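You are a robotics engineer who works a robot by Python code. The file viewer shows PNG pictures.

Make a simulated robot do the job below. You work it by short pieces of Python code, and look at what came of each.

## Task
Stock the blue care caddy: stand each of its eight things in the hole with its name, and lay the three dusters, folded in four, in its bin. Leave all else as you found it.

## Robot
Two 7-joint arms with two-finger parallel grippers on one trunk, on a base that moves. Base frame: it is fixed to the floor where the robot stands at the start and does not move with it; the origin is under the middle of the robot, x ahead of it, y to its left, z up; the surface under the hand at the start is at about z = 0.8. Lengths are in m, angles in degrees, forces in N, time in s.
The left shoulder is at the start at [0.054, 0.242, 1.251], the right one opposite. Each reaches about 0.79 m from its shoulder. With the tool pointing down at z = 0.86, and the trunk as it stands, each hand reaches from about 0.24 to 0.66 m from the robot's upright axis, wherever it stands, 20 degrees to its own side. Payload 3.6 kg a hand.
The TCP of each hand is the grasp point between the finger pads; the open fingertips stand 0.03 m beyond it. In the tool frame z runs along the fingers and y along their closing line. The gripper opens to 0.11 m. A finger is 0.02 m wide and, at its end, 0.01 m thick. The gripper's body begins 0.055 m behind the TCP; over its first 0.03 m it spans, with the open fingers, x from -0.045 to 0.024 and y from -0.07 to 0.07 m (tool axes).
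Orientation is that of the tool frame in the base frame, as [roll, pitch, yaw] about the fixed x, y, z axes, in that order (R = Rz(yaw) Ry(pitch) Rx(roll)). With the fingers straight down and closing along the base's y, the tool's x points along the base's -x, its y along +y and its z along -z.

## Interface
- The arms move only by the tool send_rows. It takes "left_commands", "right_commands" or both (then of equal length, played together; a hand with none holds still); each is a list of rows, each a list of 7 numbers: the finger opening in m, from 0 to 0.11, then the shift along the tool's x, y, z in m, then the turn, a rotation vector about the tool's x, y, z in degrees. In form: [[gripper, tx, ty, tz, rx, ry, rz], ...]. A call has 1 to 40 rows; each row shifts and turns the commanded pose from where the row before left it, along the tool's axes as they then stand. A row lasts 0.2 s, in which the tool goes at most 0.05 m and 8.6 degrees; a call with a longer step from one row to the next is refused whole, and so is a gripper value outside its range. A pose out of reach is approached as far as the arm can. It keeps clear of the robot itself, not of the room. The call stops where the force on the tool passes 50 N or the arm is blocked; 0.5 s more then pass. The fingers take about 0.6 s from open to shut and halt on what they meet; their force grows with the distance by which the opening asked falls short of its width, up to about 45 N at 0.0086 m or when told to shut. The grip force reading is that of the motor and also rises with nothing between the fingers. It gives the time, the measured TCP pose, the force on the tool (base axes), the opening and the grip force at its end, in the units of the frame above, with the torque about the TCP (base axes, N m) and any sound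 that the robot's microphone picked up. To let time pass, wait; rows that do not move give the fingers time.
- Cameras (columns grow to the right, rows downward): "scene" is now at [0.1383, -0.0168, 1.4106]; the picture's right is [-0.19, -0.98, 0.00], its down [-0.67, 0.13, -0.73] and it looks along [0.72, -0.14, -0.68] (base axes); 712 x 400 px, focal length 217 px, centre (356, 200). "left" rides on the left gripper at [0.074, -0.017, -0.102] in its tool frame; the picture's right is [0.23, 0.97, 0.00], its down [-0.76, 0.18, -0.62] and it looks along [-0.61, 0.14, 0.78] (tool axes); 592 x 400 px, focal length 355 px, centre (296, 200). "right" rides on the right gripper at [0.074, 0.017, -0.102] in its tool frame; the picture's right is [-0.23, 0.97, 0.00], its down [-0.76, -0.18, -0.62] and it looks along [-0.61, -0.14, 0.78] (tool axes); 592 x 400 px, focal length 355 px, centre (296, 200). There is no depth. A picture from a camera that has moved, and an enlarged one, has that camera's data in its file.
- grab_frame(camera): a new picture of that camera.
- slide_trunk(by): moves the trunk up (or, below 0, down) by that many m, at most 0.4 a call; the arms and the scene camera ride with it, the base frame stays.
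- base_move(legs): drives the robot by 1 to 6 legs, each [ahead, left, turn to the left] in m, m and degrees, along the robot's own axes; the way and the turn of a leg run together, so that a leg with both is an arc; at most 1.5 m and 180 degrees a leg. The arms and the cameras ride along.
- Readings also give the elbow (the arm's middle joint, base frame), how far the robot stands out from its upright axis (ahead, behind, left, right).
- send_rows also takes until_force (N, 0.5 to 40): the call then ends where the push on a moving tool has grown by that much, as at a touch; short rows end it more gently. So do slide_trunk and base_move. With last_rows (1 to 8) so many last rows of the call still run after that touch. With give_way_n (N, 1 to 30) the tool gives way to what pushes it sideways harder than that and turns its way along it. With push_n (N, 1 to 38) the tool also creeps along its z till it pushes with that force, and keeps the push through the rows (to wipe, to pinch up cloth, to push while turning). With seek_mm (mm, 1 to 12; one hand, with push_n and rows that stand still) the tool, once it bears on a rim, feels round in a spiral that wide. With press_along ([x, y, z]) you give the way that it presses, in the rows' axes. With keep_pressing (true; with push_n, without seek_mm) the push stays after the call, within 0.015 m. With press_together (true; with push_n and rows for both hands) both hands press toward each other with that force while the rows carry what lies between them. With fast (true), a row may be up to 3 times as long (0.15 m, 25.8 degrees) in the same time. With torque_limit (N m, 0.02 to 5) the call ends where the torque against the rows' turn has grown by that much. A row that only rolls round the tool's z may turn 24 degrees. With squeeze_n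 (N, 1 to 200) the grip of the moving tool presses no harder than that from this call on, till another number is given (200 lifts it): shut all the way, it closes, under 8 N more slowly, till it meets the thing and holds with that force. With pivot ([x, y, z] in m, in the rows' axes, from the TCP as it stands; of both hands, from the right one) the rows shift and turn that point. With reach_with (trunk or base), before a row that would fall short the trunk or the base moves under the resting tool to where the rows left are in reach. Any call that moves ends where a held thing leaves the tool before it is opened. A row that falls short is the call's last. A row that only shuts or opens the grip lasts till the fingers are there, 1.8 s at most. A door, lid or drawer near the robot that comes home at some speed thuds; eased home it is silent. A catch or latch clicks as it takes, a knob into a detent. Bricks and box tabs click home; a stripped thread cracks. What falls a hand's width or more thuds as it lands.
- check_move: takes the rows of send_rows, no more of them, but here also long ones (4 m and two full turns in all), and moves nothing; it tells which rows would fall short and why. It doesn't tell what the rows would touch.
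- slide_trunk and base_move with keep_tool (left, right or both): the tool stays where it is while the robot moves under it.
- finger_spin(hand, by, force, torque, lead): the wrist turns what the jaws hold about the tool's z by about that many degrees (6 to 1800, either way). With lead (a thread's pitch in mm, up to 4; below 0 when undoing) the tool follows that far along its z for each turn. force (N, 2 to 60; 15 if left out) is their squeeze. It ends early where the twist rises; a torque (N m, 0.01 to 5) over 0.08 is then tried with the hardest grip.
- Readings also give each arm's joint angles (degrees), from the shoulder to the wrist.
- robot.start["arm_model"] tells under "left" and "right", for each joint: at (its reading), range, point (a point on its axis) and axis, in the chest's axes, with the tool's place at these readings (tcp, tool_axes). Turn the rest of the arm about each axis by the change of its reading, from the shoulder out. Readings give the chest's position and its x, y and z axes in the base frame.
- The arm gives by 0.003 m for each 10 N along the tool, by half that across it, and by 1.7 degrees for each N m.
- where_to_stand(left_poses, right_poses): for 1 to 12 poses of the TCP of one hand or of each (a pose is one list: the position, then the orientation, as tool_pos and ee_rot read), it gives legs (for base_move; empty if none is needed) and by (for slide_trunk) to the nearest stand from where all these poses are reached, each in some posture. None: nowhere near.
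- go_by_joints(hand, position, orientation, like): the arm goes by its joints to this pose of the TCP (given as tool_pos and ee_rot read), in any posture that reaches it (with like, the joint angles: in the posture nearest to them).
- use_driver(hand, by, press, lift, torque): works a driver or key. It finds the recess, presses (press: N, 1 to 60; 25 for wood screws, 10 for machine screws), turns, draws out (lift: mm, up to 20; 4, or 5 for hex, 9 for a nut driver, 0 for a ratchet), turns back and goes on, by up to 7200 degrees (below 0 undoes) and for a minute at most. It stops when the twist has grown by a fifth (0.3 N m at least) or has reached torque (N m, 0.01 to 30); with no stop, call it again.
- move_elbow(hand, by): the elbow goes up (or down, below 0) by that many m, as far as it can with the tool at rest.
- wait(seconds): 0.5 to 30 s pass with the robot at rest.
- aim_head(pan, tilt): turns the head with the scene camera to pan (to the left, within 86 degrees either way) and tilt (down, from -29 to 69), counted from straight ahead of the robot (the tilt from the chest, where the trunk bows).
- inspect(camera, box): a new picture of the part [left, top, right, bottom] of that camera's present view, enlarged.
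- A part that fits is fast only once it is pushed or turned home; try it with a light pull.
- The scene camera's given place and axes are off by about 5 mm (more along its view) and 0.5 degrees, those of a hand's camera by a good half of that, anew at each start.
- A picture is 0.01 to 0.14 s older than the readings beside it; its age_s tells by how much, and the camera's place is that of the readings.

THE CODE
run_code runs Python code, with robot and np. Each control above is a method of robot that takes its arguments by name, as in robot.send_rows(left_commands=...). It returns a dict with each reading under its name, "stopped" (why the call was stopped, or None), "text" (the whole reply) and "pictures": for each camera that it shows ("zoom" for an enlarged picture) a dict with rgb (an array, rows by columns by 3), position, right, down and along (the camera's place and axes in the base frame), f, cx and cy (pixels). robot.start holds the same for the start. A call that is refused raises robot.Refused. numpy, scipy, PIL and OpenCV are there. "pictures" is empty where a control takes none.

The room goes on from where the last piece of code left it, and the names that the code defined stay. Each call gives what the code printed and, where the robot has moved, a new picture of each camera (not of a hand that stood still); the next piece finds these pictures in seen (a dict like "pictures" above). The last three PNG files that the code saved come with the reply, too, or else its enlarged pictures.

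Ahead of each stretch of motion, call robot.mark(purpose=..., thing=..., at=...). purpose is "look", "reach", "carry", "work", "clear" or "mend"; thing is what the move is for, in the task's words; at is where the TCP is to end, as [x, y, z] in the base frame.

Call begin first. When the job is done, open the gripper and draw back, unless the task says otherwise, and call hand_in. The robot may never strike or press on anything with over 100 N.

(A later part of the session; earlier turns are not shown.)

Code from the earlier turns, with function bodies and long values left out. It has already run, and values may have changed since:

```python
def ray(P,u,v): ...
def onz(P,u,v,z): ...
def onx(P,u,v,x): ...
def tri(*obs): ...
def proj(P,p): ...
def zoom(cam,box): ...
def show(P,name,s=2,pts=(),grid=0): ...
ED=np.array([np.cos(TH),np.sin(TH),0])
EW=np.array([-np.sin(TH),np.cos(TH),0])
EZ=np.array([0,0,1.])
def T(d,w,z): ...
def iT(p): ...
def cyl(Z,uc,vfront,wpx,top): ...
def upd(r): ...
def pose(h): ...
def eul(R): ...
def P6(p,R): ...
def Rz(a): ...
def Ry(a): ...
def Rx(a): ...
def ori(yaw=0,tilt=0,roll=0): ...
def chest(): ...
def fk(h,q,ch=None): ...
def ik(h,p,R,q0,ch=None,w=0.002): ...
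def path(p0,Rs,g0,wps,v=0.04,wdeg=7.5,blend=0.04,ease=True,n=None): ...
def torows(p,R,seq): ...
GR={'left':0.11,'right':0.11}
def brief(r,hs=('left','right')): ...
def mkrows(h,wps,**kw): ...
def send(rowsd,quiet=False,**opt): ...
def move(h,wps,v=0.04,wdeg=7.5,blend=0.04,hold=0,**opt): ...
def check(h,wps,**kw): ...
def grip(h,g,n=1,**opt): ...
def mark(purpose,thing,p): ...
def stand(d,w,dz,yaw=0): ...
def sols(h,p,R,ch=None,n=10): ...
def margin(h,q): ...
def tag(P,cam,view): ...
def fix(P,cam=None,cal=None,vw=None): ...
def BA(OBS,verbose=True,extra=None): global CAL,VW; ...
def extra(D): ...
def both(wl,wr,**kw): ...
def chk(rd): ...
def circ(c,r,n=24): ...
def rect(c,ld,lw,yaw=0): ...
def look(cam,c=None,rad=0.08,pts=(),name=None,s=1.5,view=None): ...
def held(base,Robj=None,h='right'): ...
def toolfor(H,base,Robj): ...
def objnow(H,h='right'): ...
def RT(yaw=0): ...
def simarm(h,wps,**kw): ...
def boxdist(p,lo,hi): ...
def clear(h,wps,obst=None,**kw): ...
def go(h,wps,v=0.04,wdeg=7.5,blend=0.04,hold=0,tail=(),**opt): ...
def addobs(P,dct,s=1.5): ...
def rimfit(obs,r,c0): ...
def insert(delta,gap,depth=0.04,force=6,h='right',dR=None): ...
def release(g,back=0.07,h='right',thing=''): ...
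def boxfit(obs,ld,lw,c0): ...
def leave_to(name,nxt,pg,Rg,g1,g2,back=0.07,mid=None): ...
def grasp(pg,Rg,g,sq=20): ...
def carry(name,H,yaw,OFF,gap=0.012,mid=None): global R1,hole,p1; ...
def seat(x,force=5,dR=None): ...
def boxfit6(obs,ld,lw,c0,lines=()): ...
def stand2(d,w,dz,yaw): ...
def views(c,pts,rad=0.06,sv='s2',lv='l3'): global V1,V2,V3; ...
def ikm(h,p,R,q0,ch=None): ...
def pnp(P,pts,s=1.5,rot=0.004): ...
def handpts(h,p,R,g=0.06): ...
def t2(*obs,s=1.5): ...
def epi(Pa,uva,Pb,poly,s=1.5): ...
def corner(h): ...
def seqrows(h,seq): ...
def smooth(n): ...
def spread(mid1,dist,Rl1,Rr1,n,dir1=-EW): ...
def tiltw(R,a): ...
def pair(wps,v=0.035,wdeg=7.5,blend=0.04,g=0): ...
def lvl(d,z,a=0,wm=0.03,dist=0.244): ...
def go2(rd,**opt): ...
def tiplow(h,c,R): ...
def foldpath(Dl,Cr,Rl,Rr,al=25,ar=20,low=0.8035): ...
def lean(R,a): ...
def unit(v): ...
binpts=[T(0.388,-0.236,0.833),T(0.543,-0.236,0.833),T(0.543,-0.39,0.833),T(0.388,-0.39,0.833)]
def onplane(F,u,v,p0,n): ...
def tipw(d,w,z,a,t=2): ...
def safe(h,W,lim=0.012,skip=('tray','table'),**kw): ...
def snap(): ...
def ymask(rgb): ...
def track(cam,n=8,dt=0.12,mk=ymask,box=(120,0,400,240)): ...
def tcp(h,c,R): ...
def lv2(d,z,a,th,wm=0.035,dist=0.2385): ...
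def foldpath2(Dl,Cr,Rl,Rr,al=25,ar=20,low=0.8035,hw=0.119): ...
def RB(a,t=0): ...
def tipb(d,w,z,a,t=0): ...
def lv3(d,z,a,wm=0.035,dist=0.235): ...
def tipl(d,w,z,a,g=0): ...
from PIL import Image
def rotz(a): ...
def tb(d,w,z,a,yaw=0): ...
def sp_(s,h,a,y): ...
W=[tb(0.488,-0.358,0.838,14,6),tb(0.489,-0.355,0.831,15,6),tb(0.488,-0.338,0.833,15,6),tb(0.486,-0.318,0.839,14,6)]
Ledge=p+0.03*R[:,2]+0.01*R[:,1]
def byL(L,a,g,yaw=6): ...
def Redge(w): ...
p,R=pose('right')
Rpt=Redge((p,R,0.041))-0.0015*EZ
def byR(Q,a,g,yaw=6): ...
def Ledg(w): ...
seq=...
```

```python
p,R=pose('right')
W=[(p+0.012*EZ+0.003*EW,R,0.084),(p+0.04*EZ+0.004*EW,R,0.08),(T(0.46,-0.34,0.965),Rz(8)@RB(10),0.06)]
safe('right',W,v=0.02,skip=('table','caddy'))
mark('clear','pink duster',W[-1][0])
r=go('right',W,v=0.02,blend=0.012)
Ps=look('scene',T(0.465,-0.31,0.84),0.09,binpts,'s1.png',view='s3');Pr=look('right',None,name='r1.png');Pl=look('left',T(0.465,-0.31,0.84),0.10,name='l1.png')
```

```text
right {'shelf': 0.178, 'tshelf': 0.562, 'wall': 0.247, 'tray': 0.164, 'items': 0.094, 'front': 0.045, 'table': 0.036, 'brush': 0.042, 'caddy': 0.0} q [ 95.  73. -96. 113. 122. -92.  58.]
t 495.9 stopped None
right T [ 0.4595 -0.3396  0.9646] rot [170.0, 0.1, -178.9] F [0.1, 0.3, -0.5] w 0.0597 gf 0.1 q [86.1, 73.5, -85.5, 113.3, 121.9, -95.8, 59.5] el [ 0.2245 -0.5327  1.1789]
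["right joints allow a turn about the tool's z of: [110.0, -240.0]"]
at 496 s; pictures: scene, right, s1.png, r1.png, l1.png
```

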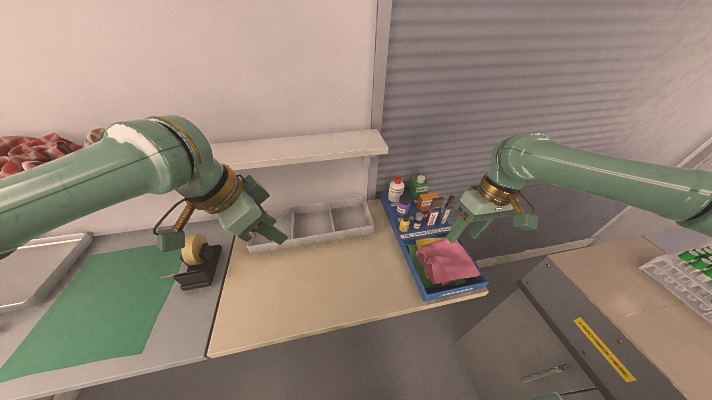

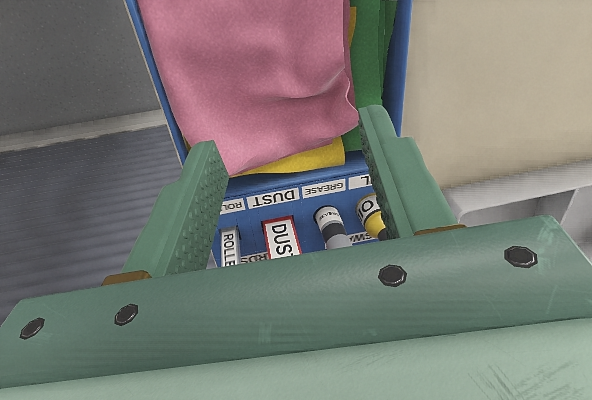

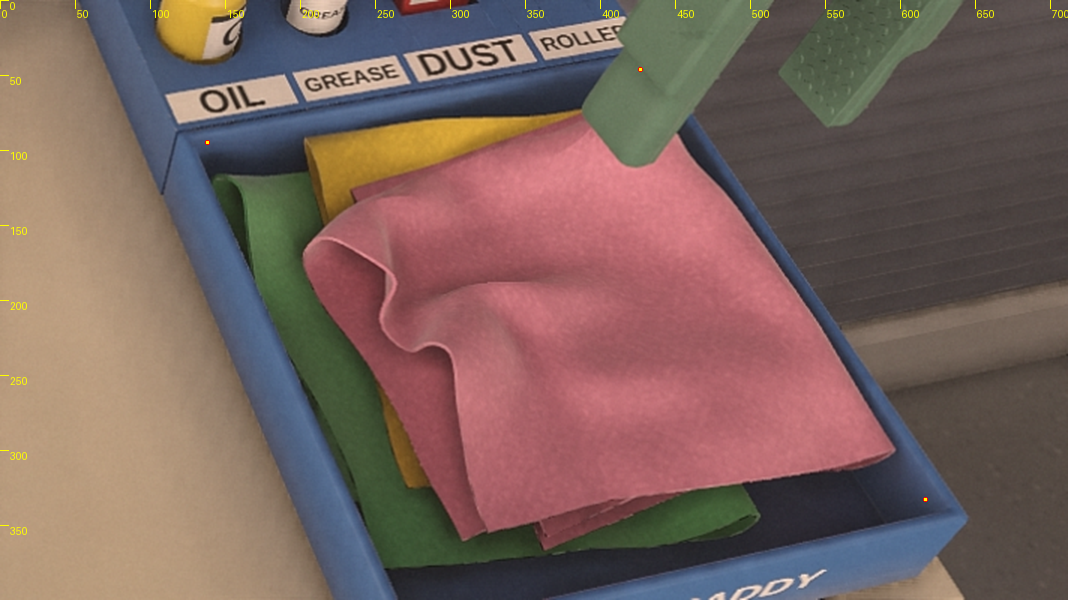

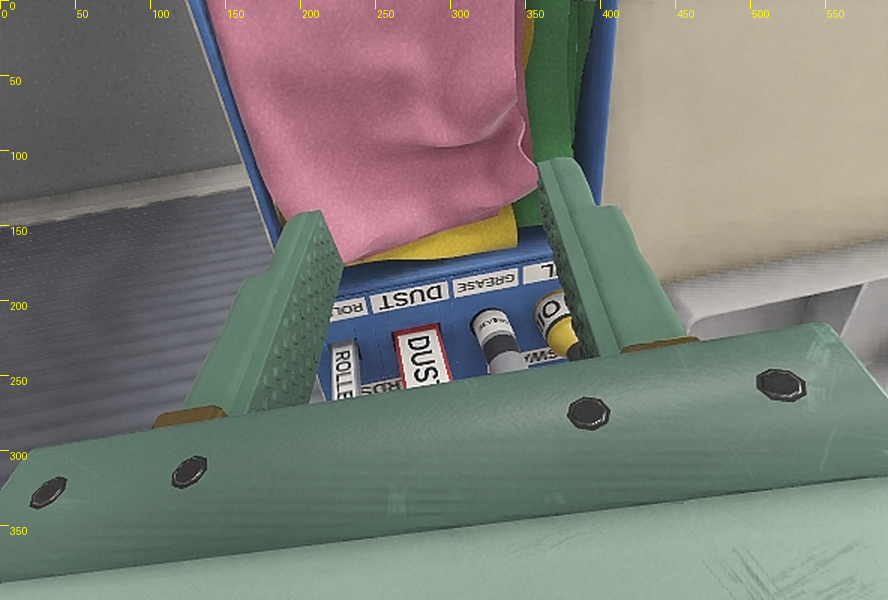

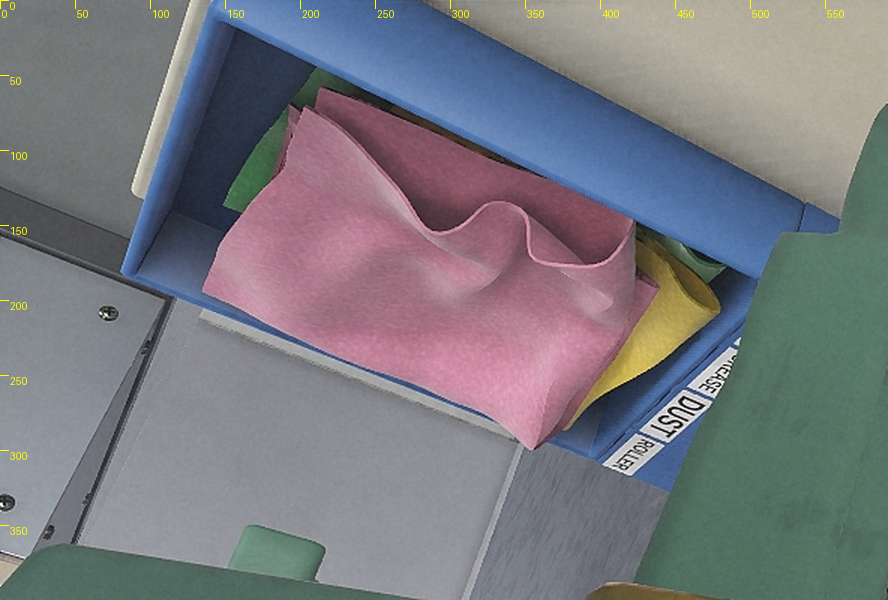

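```python
print('end inner');a=t2((Ps,463,540),(Pl,320,87))
print('end outer');b=t2((Ps,487,531),(Pl,303,108))
print('tail');c=t2((Ps,545,549),(Pl,289,104))
print('tail spine');t2((Ps,352,189),(Pl,657,284))
print('end spine');t2((Ps,304,257),(Pl,633,222))
print('fold near');t2((Ps,895,452),(Pl,203,290))
print('fold far');t2((Pr,343,263),(Pl,532,449))
polyS=[(487,531),(468,450),(456,380),(448,350),(432,344),(410,351),(388,340),(382,315),(394,285),(388,268),(355,248),(325,239),(308,246)]
for uv in[(380,180),(420,225),(445,232),(500,202),(530,240),(545,264),(590,264)]:
    print(uv,end=' ');epi(Pl,uv,Ps,polyS)
Fs=fix(Ps)
print('yellow',iT(onz(Fs,305/1.5,140/1.5,0.822)).round(3),iT(onz(Fs,408/1.5,487/1.5,0.812)).round(3),'green',iT(onz(Fs,214/1.5,177/1.5,0.812)).round(3),iT(onz(Fs,758/1.5,517/1.5,0.806)).round(3))
```

```text
end inner
[ 0.4076 -0.2641  0.8167] [0.0012, 0.0012]
end outer
[ 0.4061 -0.2691  0.823 ] [0.0013, 0.0013]
tail
[ 0.4023 -0.2882  0.8114] [0.0016, 0.0016]
tail spine
[ 0.5228 -0.2805  0.8191] [0.0022, 0.0022]
end spine
[ 0.5033 -0.2562  0.8168] [0.0018, 0.0018]
fold near
[ 0.4025 -0.392   0.8293] [0.0014, 0.0014]
fold far
[ 0.5179 -0.3701  0.8499] [0.0002, 0.0002]
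(380, 180) [ 0.4316 -0.2727  0.8316] 0.0001 [466. 436.]
(420, 225) [ 0.4466 -0.2745  0.8393] 0.0 [455. 375.]
(445, 232) [ 0.454  -0.2773  0.8361] 0.0 [450. 356.]
(500, 202) [ 0.4669 -0.2914  0.8075] 0.0 [451. 360.]
(530, 240) [ 0.4766 -0.2688  0.8308] 0.0 [386. 305.]
(545, 264) [ 0.4839 -0.2728  0.8342] 0.0 [391. 276.]
(590, 264) [ 0.4965 -0.2711  0.8279] 0.0 [364. 254.]
yellow [ 0.545 -0.273  0.822] [ 0.429 -0.258  0.812] green [ 0.543 -0.242  0.812] [ 0.403 -0.358  0.806]
at 496 s; pictures: none, as the robot has not moved
```

```python
Ps=look('scene',T(0.66,0.03,0.82),0.17,[],'s1.png',view='s3');Pl=look('left',None,name='l1.png')
```

```text
at 496 s; pictures: s1.png, l1.png
```

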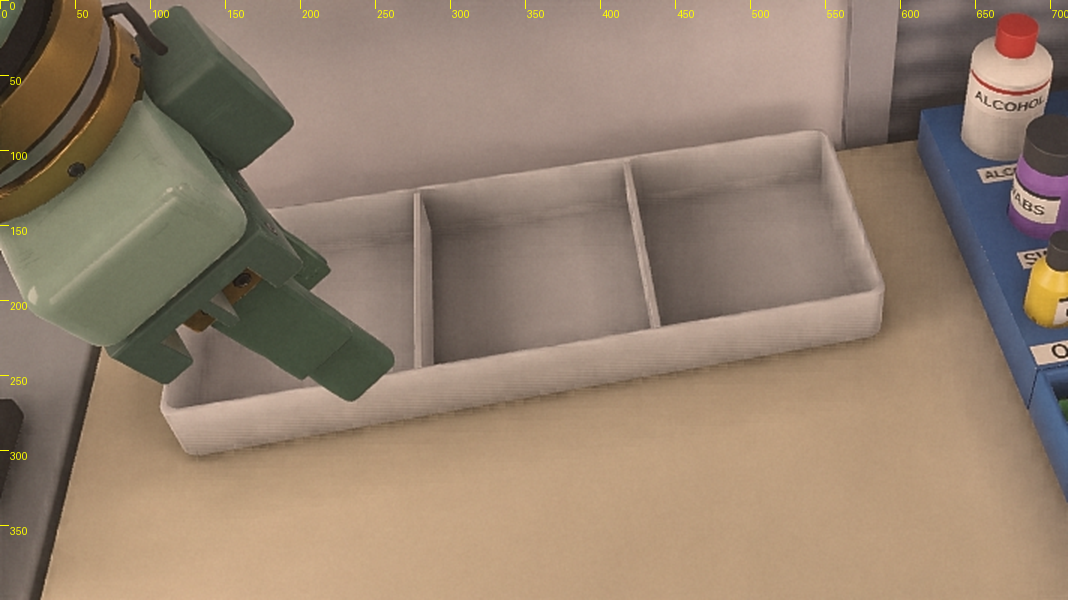

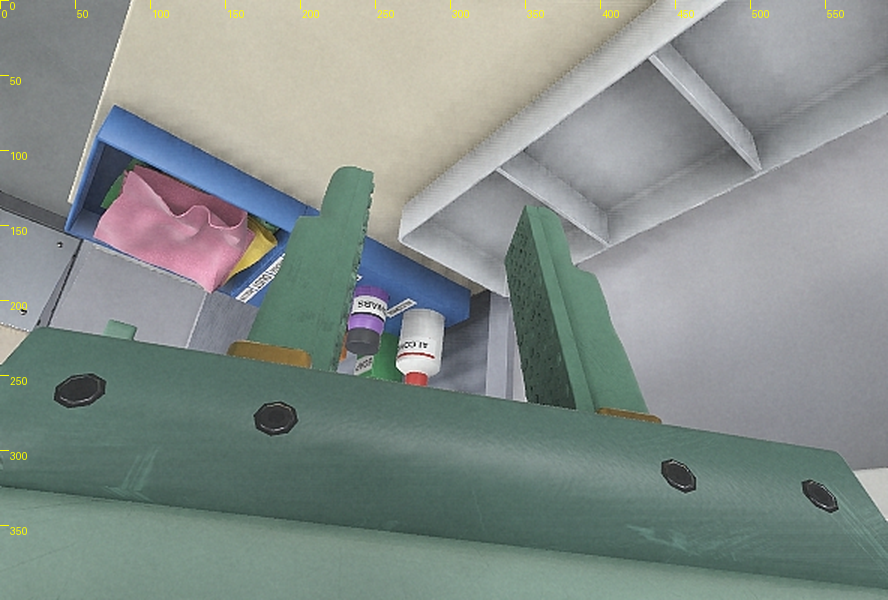

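```python
d1n=t2((Ps,418,368),(Pl,651,58));d1f=t2((Ps,417,193),(Pl,759,170));d2n=t2((Ps,656,327),(Pl,497,170));d2f=t2((Ps,627,164),(Pl,608,244))
Fs=fix(Ps)
pts=[iT(onz(Fs,u/1.5,v/1.5,0.835)) for u,v in[(418,368),(417,193),(656,327),(627,164)]]
print(np.round(pts,4));cen=np.mean(pts,0);print(cen)
nl=iT(onz(Fs,170/1.5,410/1.5,0.835));nr=iT(onz(Fs,875/1.5,289/1.5,0.835));print(nl,nr,np.degrees(np.arctan2(-(nl-nr)[0],(nl-nr)[1])))
print(np.mean([(0.568,0.087),(0.437,0.097),(0.557,-0.039),(0.426,-0.027)],0))
```

```text
[0.6103 0.0896 0.8364] [0.0001, 0.0001]
[0.7427 0.0924 0.8345] [0.0006, 0.0006]
[ 0.6114 -0.0351  0.8379] [0.0005, 0.0005]
[ 0.7452 -0.0335  0.8333] [0.0002, 0.0002]
[[ 0.6116  0.0899  0.835 ]
 [ 0.743   0.0925  0.835 ]
 [ 0.6144 -0.0353  0.835 ]
 [ 0.7437 -0.0334  0.835 ]]
[0.678175 0.028425 0.835   ]
[0.6093 0.2126 0.835 ] [ 0.6174 -0.1577  0.835 ] 1.2530969897675417
[0.497  0.0295]
at 496 s; pictures: none, as the robot has not moved
```

```python
Rt=Rz(1)@tiltw(ori(0,0),14)
wl=[(T(0.565,0.05,0.965),Rz(-22)@tiltw(ori(0,0),16),0.06),(T(0.632,0.028,0.895),Rt,0.07),(T(0.640,0.028,0.849),Rt,0.07)]
wr=[(T(0.42,-0.345,1.02),Rz(4)@RB(5),0.07),(T(0.35,-0.34,1.07),RB(0),0.08)]
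safe('left',wl);safe('right',wr)
rd=both(wl,wr,v=0.03,wdeg=8,blend=0.025);chk(rd);print(len(rd['left']))
wp=[(T(0.62,0.028,0.847),Rt,0.07),(T(0.439,0.034,0.847),Rz(-4.6)@tiltw(ori(0,0),10),0.07)]
clear('left',wl+wp)
```

```text
left {'shelf': 0.02, 'tshelf': 0.116, 'wall': 0.094, 'tray': 0.0, 'items': 0.208, 'front': 0.204, 'table': 0.02, 'brush': 0.287, 'caddy': 0.201} q [ 82.   5. -97.  58.  91. -80.  83.]
right {'shelf': 0.196, 'tshelf': 0.583, 'wall': 0.283, 'tray': 0.243, 'items': 0.173, 'front': 0.13, 'table': 0.151, 'brush': 0.121, 'caddy': 0.114} q [ 107.   86.  -85.  139.  144. -122.   96.]
every row is in reach
11
16 rows {'shelf': (0.02, 'row', 9, 'pt', 20), 'tshelf': (0.116, 'row', 6, 'pt', 23), 'wall': (0.096, 'row', 9, 'pt', 0), 'tray': (0.0, 'row', 9, 'pt', 16), 'items': (0.209, 'row', 10, 'pt', 0), 'front': (0.204, 'row', 10, 'pt', 6), 'table': (0.018, 'row', 10, 'pt', 18), 'brush': (0.287, 'row', 9, 'pt', 7), 'caddy': (0.201, 'row', 10, 'pt', 6)} ikerr 0.0 minmargin 25 end q [  87.   18. -110.  110.   86.  -86.  121.]
at 496 s; pictures: scene
```

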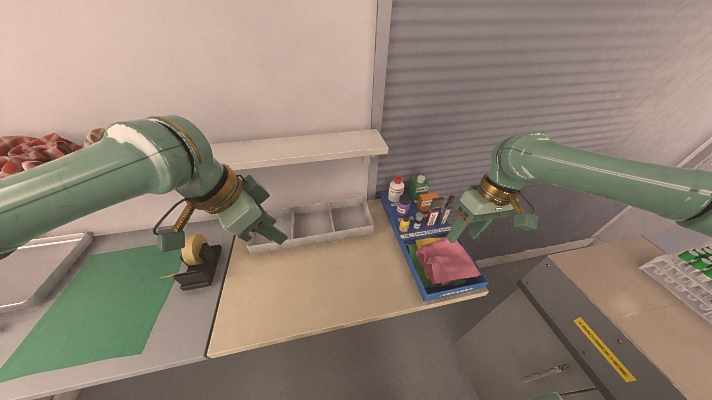

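```python
Rt=Rz(1)@tiltw(ori(0,0),19)
wl=[(T(0.56,0.05,0.965),Rz(-22)@tiltw(ori(0,0),19),0.06),(T(0.620,0.028,0.898),Rt,0.07),(T(0.636,0.028,0.849),Rt,0.07)]
safe('left',wl,lim=0.015)
rd=both(wl,wr,v=0.03,wdeg=8,blend=0.025);chk(rd)
mark('reach','duster tray',wl[-1][0])
r=go2(rd)
Ps=look('scene',T(0.64,0.03,0.84),0.14,[],'s1.png',view='s3');Pl=look('left',None,name='l1.png')
```

```text
left {'shelf': 0.042, 'tshelf': 0.121, 'wall': 0.103, 'tray': 0.0, 'items': 0.208, 'front': 0.203, 'table': 0.02, 'brush': 0.287, 'caddy': 0.2} q [ 82.   8. -98.  65.  84. -78.  90.]
every row is in reach
t 498.7 stopped None
left T [0.6376 0.0274 0.8495] rot [-179.9, 19.2, 174.0] F [-0.2, 0.1, -0.1] w 0.0709 gf 0.1 q [75.8, 7.8, -87.1, 65.2, 77.5, -85.0, 88.4] el [0.404  0.2539 1.0849]
right T [ 0.3503 -0.3393  1.0698] rot [-180.0, 0.0, 173.0] F [0.3, 0.2, -0.4] w 0.0795 gf 0.0 q [102.5, 86.0, -80.4, 139.2, 143.9, -123.0, 96.5] el [ 0.1593 -0.5506  1.2091]
["left joints allow a turn about the tool's z of: [260.0, -110.0]", "right joints allow a turn about the tool's z of: [70.0, -270.0]"]
at 499 s; pictures: scene, right, left, s1.png, l1.png
```

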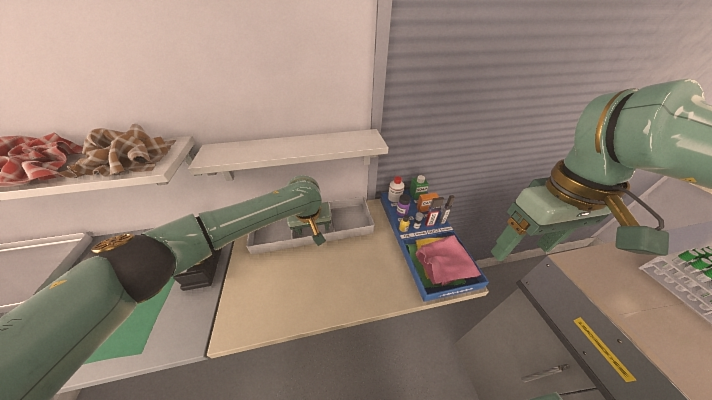

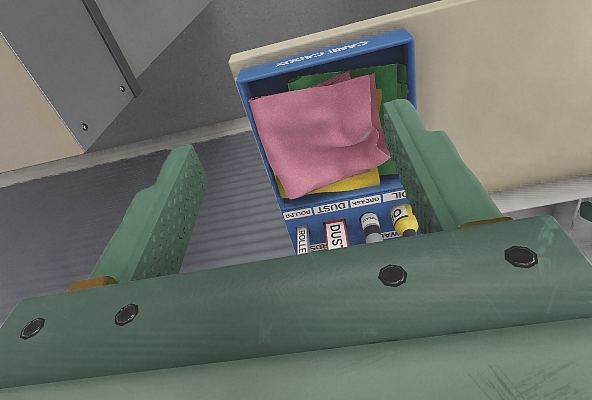

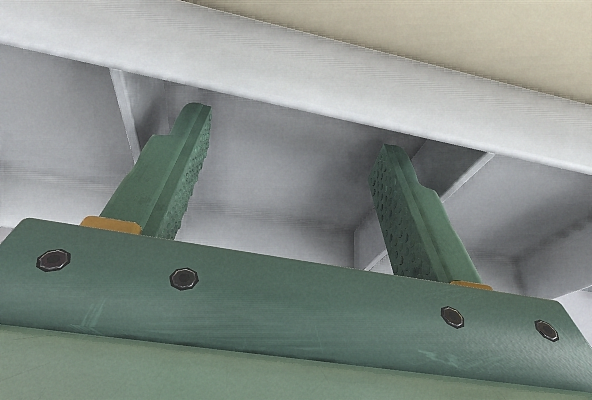

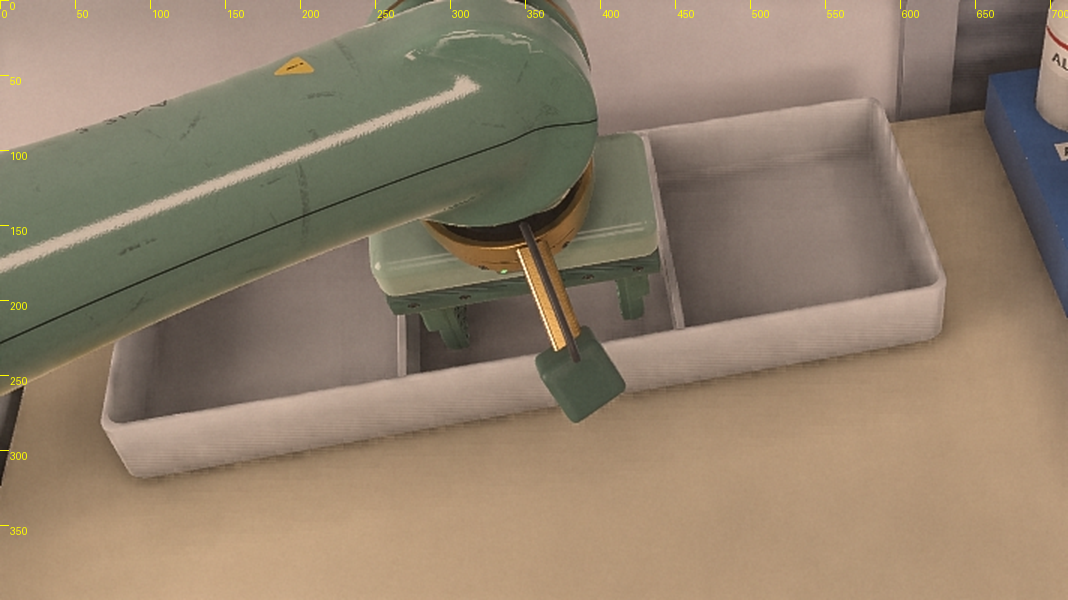

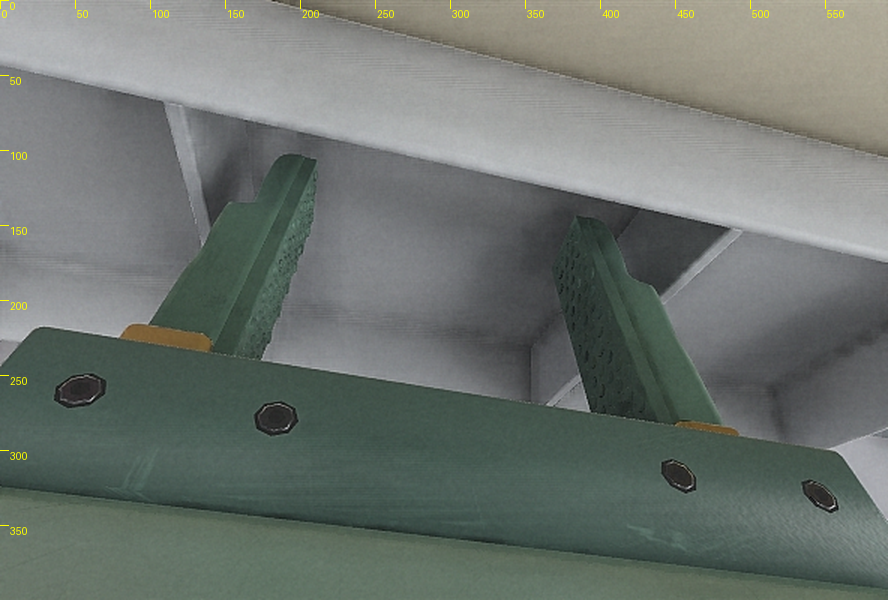

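```python
p,R=pose('left')
ds=[0.626,0.618,0.608,0.592,0.570,0.545,0.520,0.496,0.475,0.459,0.448,0.442,0.440]
seq=[]
for d in ds:
    t=np.clip((0.618-d)/0.178,0,1)
    seq.append((T(d,0.028+0.006*t,0.848),Rz(1-5.6*t)@tiltw(ori(0,0),19-9*t),0.07))
mark('carry','duster tray',seq[-1][0])
r=send({'left':torows(p,R,seq)})
Ps=look('scene',T(0.5,0.03,0.83),0.17,[T(a,b,0.835) for a,b in[(0.568,0.087),(0.437,0.097),(0.557,-0.039),(0.426,-0.027)]],'s1.png',view='s3');Pl=look('left',None,pts=[T(a,b,0.835) for a,b in[(0.568,0.087),(0.437,0.097),(0.557,-0.039),(0.426,-0.027)]],name='l1.png')
```

```text
t 501.6 stopped None
left T [0.4402 0.0337 0.8493] rot [-179.9, 10.0, 168.6] F [4.5, 0.3, 2.4] w 0.0709 gf 0.1 q [73.0, 20.6, -94.7, 109.7, 85.6, -102.7, 119.7] el [0.3864 0.3235 1.0722]
["left joints allow a turn about the tool's z of: [290.0, -50.0]"]
at 502 s; pictures: scene, left, s1.png, l1.png
```

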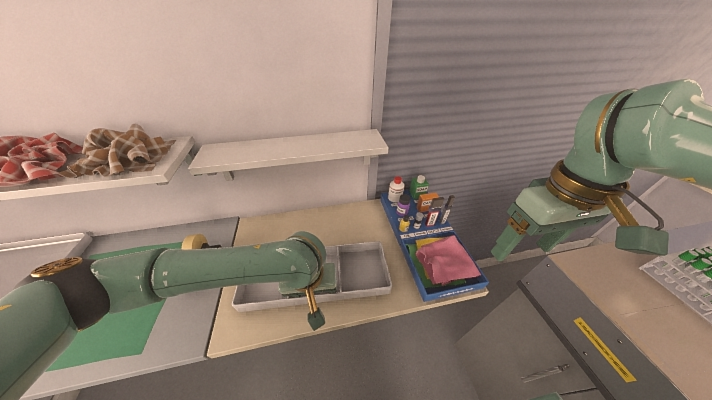

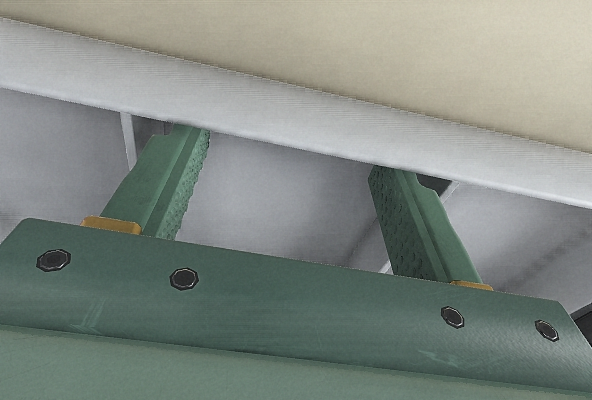

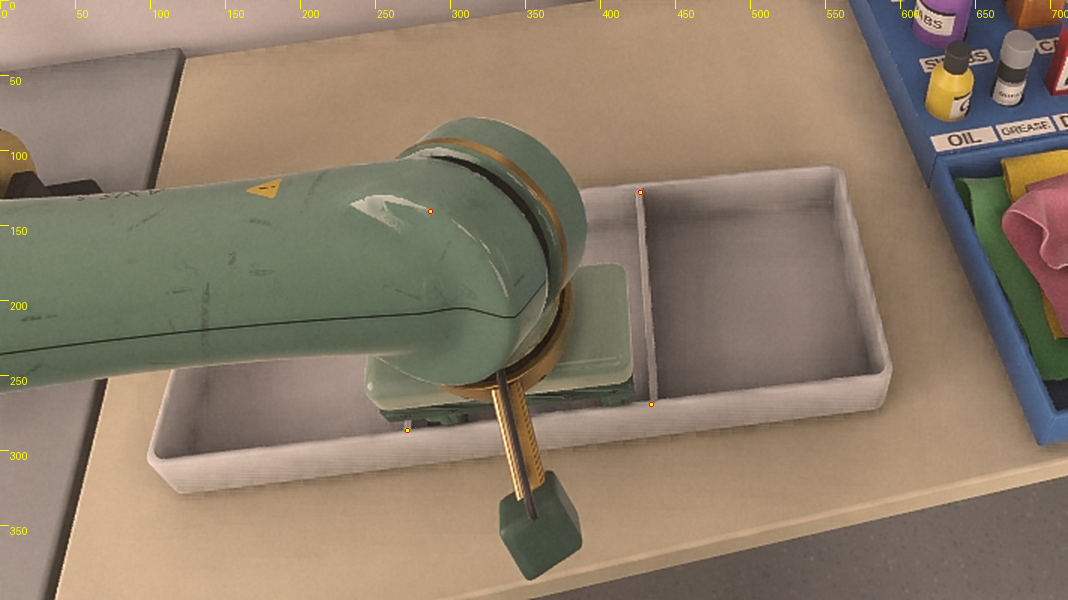

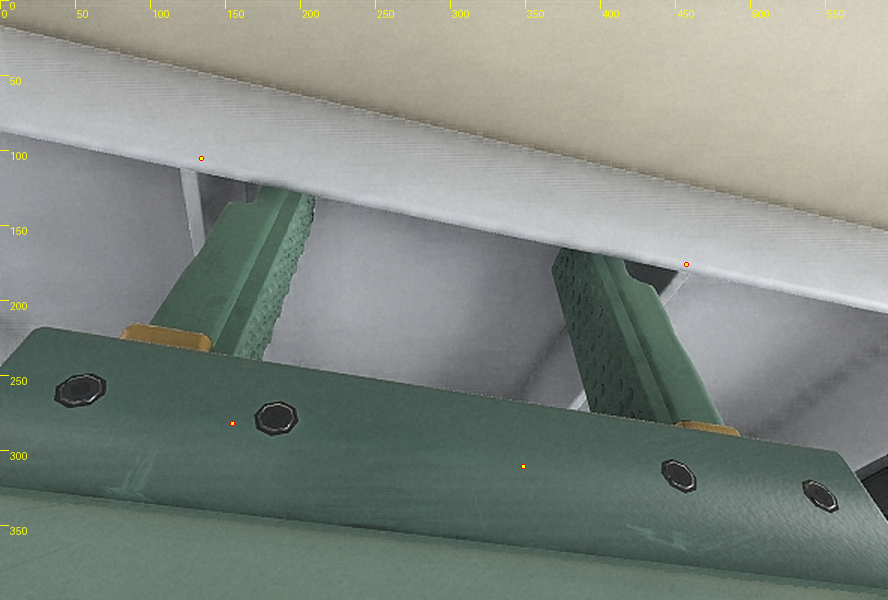

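```python
p,R=pose('left')
wl=[(p+0.010*ED+0.010*EZ,R,0.07),(T(0.448,0.036,0.91),R,0.07),(T(0.40,0.16,1.01),ori(0,3),0.08),(T(0.35,0.28,1.07),ori(0,0),0.08)]
safe('left',wl,skip=('tray','table'))
mark('clear','duster tray',wl[-1][0])
r=go('left',wl,v=0.03,blend=0.015)
upd(robot.wait(seconds=1.0))
orig=[T(a,b,0.835) for a,b in[(0.568,0.087),(0.437,0.097),(0.557,-0.039),(0.426,-0.027)]]
Ps=look('scene',T(0.52,-0.08,0.83),0.30,orig,'s1.png',view='s3');Ps2=look('scene',T(0.66,-0.31,0.88),0.085,[],'s2.png',view='s3');Ps3=look('scene',T(0.465,-0.31,0.83),0.085,binpts,'s3.png',view='s3')
```

```text
left {'shelf': 0.191, 'tshelf': 0.156, 'wall': 0.276, 'tray': 0.151, 'items': 0.262, 'front': 0.231, 'table': 0.037, 'brush': 0.308, 'caddy': 0.216} q [ 116.   75.  -94.  143.  142. -116.  107.]
t 504.7 stopped None
left T [0.349  0.2799 1.0691] rot [-179.7, 0.3, 172.8] F [0.3, 0.5, -0.3] w 0.0789 gf 0.0 q [105.2, 75.6, -83.0, 143.2, 143.0, -119.2, 108.9] el [0.2182 0.5367 1.2179]
["left joints allow a turn about the tool's z of: [310.0, -70.0]"]
at 506 s; pictures: scene, left, s1.png, s2.png, s3.png
```

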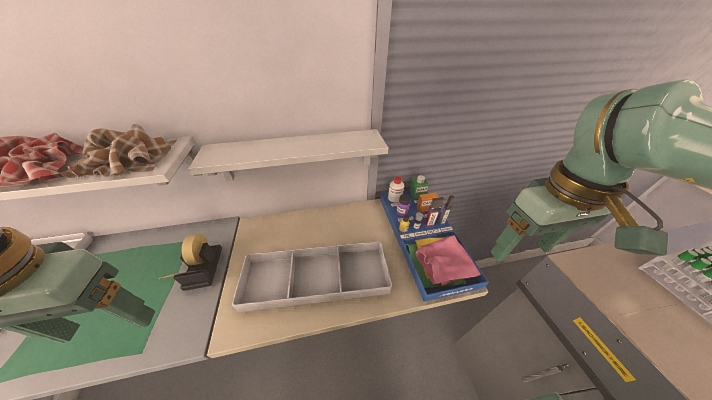

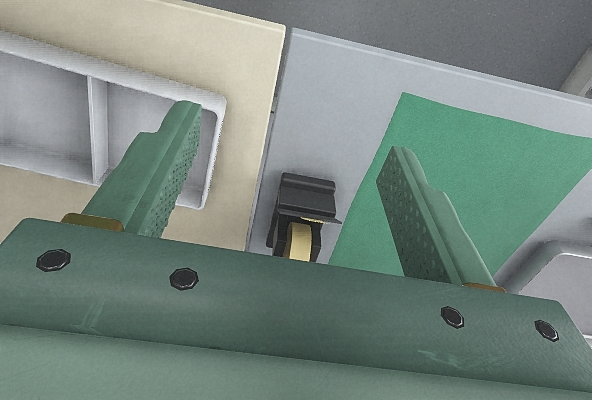

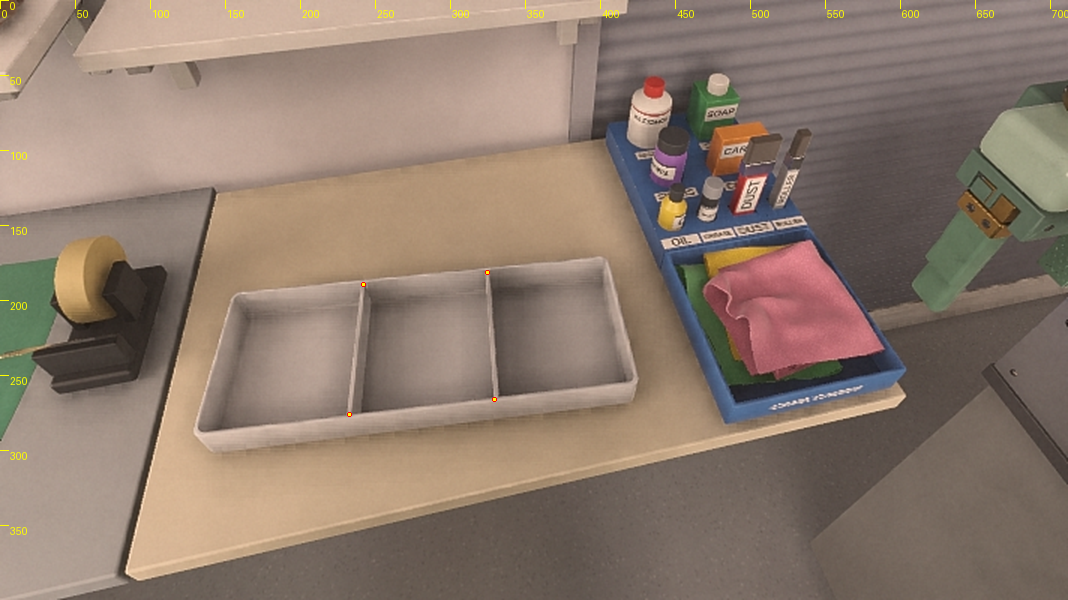

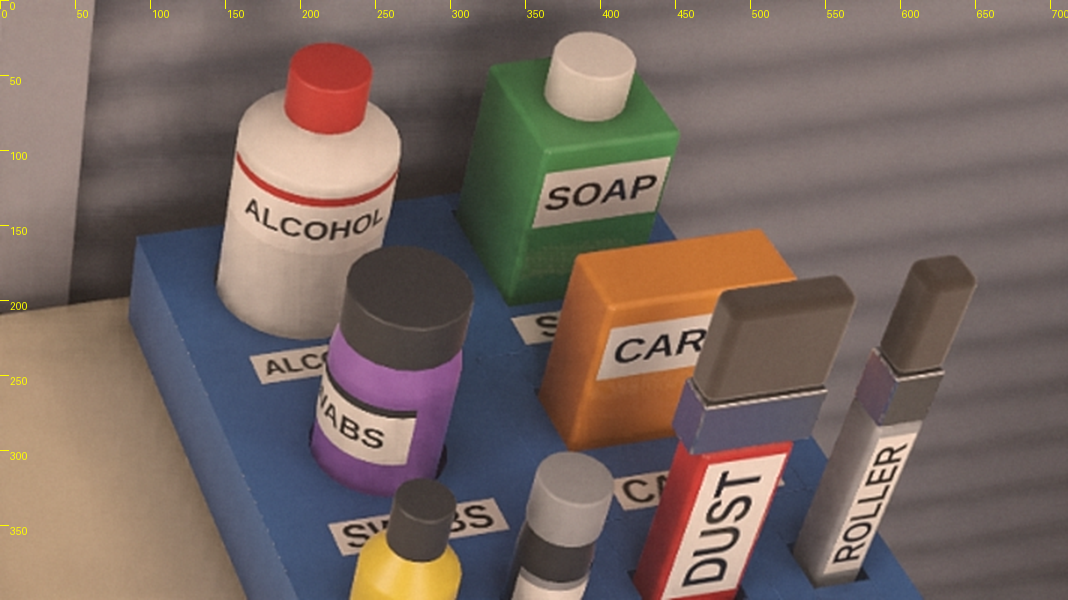

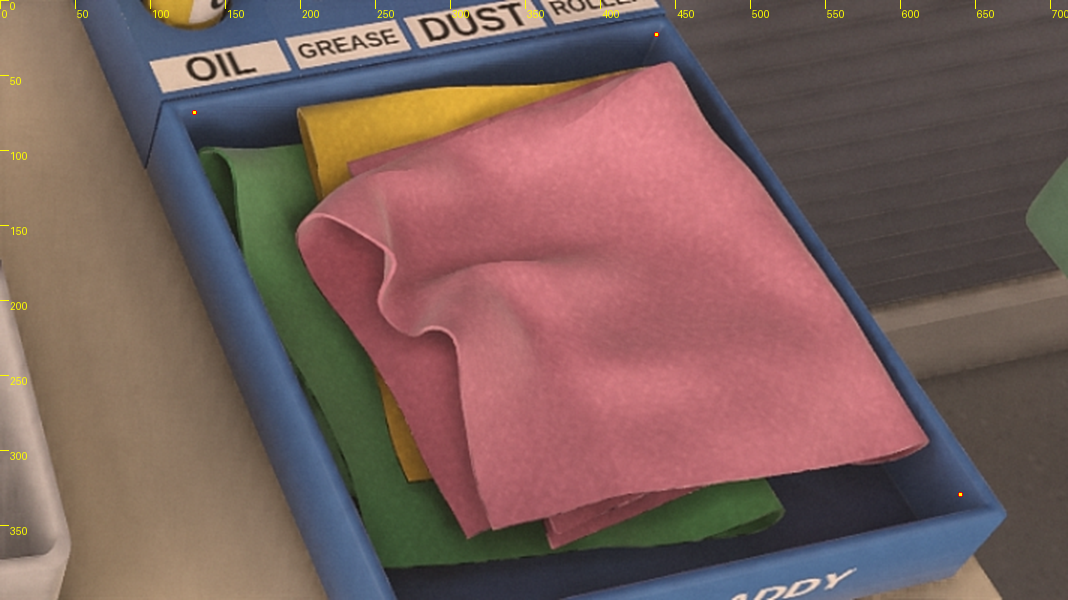

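```python
P0=robot.start['pictures']['scene']
Image.fromarray(P0['rgb']).resize((1424,800),Image.LANCZOS).save('start.png')
P1=robot.grab_frame(camera='scene')['pictures']['scene']
Image.fromarray(P1['rgb']).resize((1424,800),Image.LANCZOS).save('now.png')
Pr=look('right',T(0.48,-0.31,0.83),0.11,binpts,'r1.png')
```

```text
at 506 s; pictures: start.png, now.png, r1.png
```

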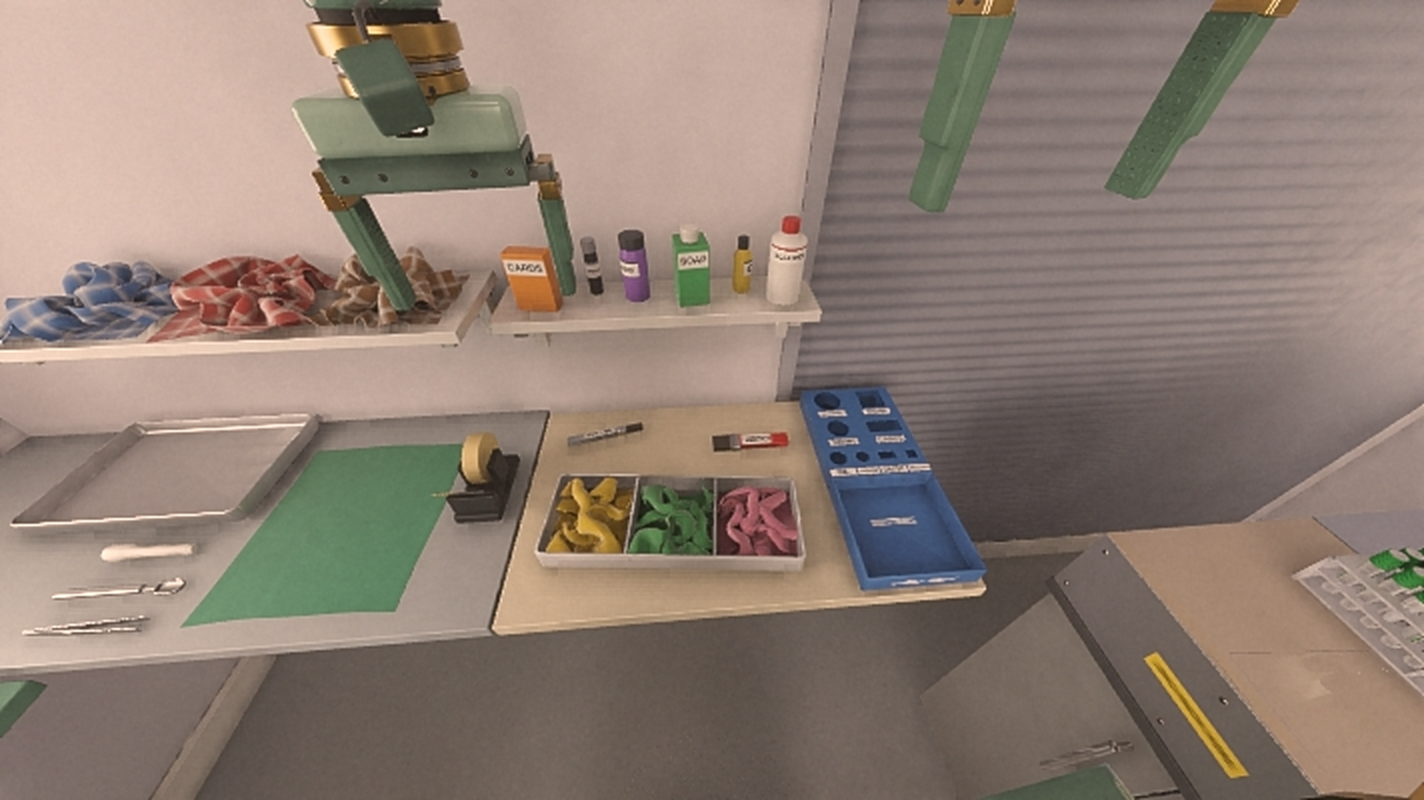

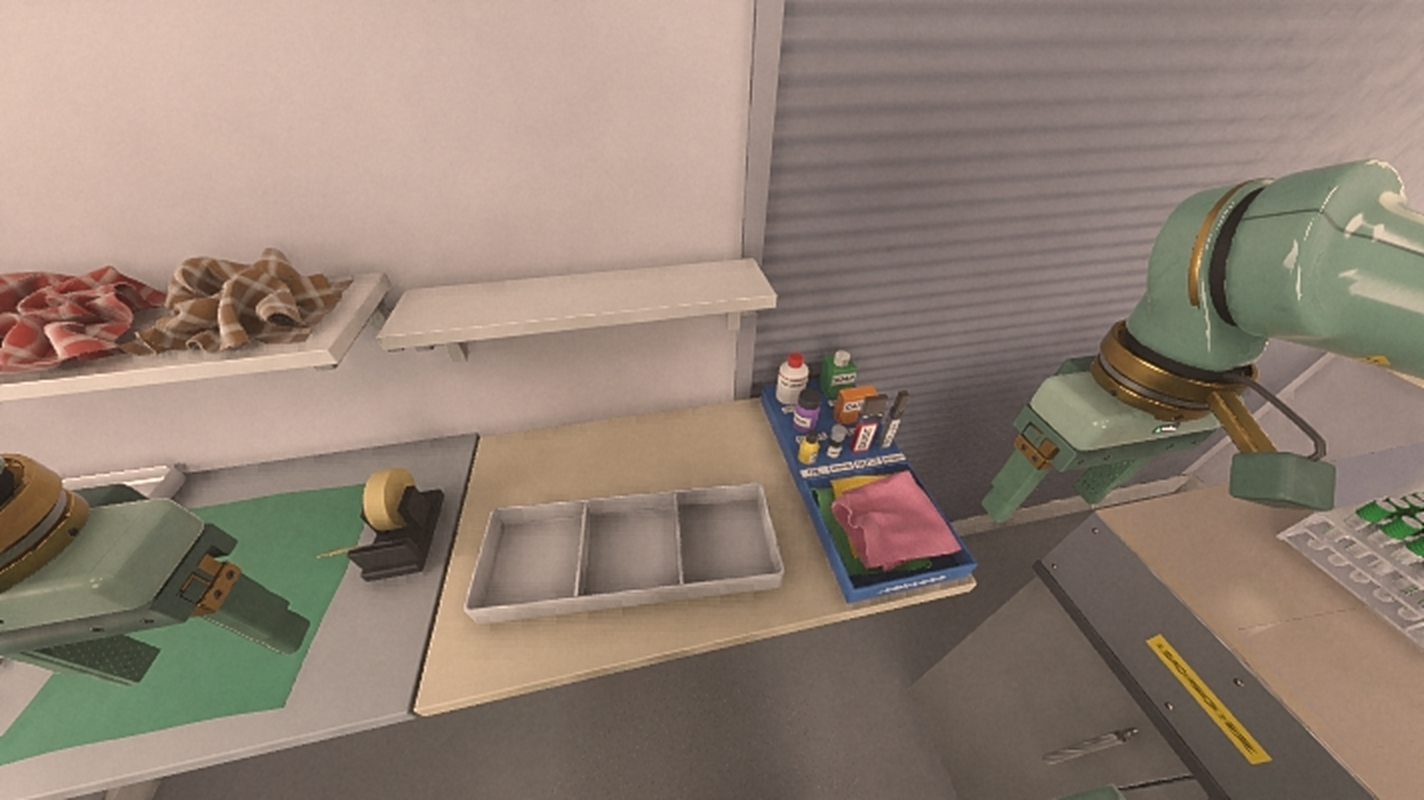

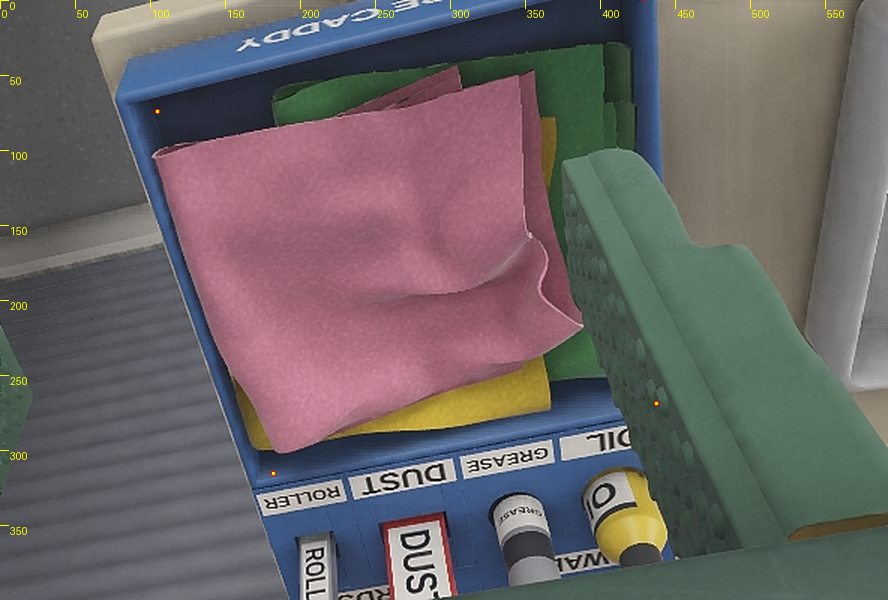

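Request:
hand_in()

```text
Handed in.
```

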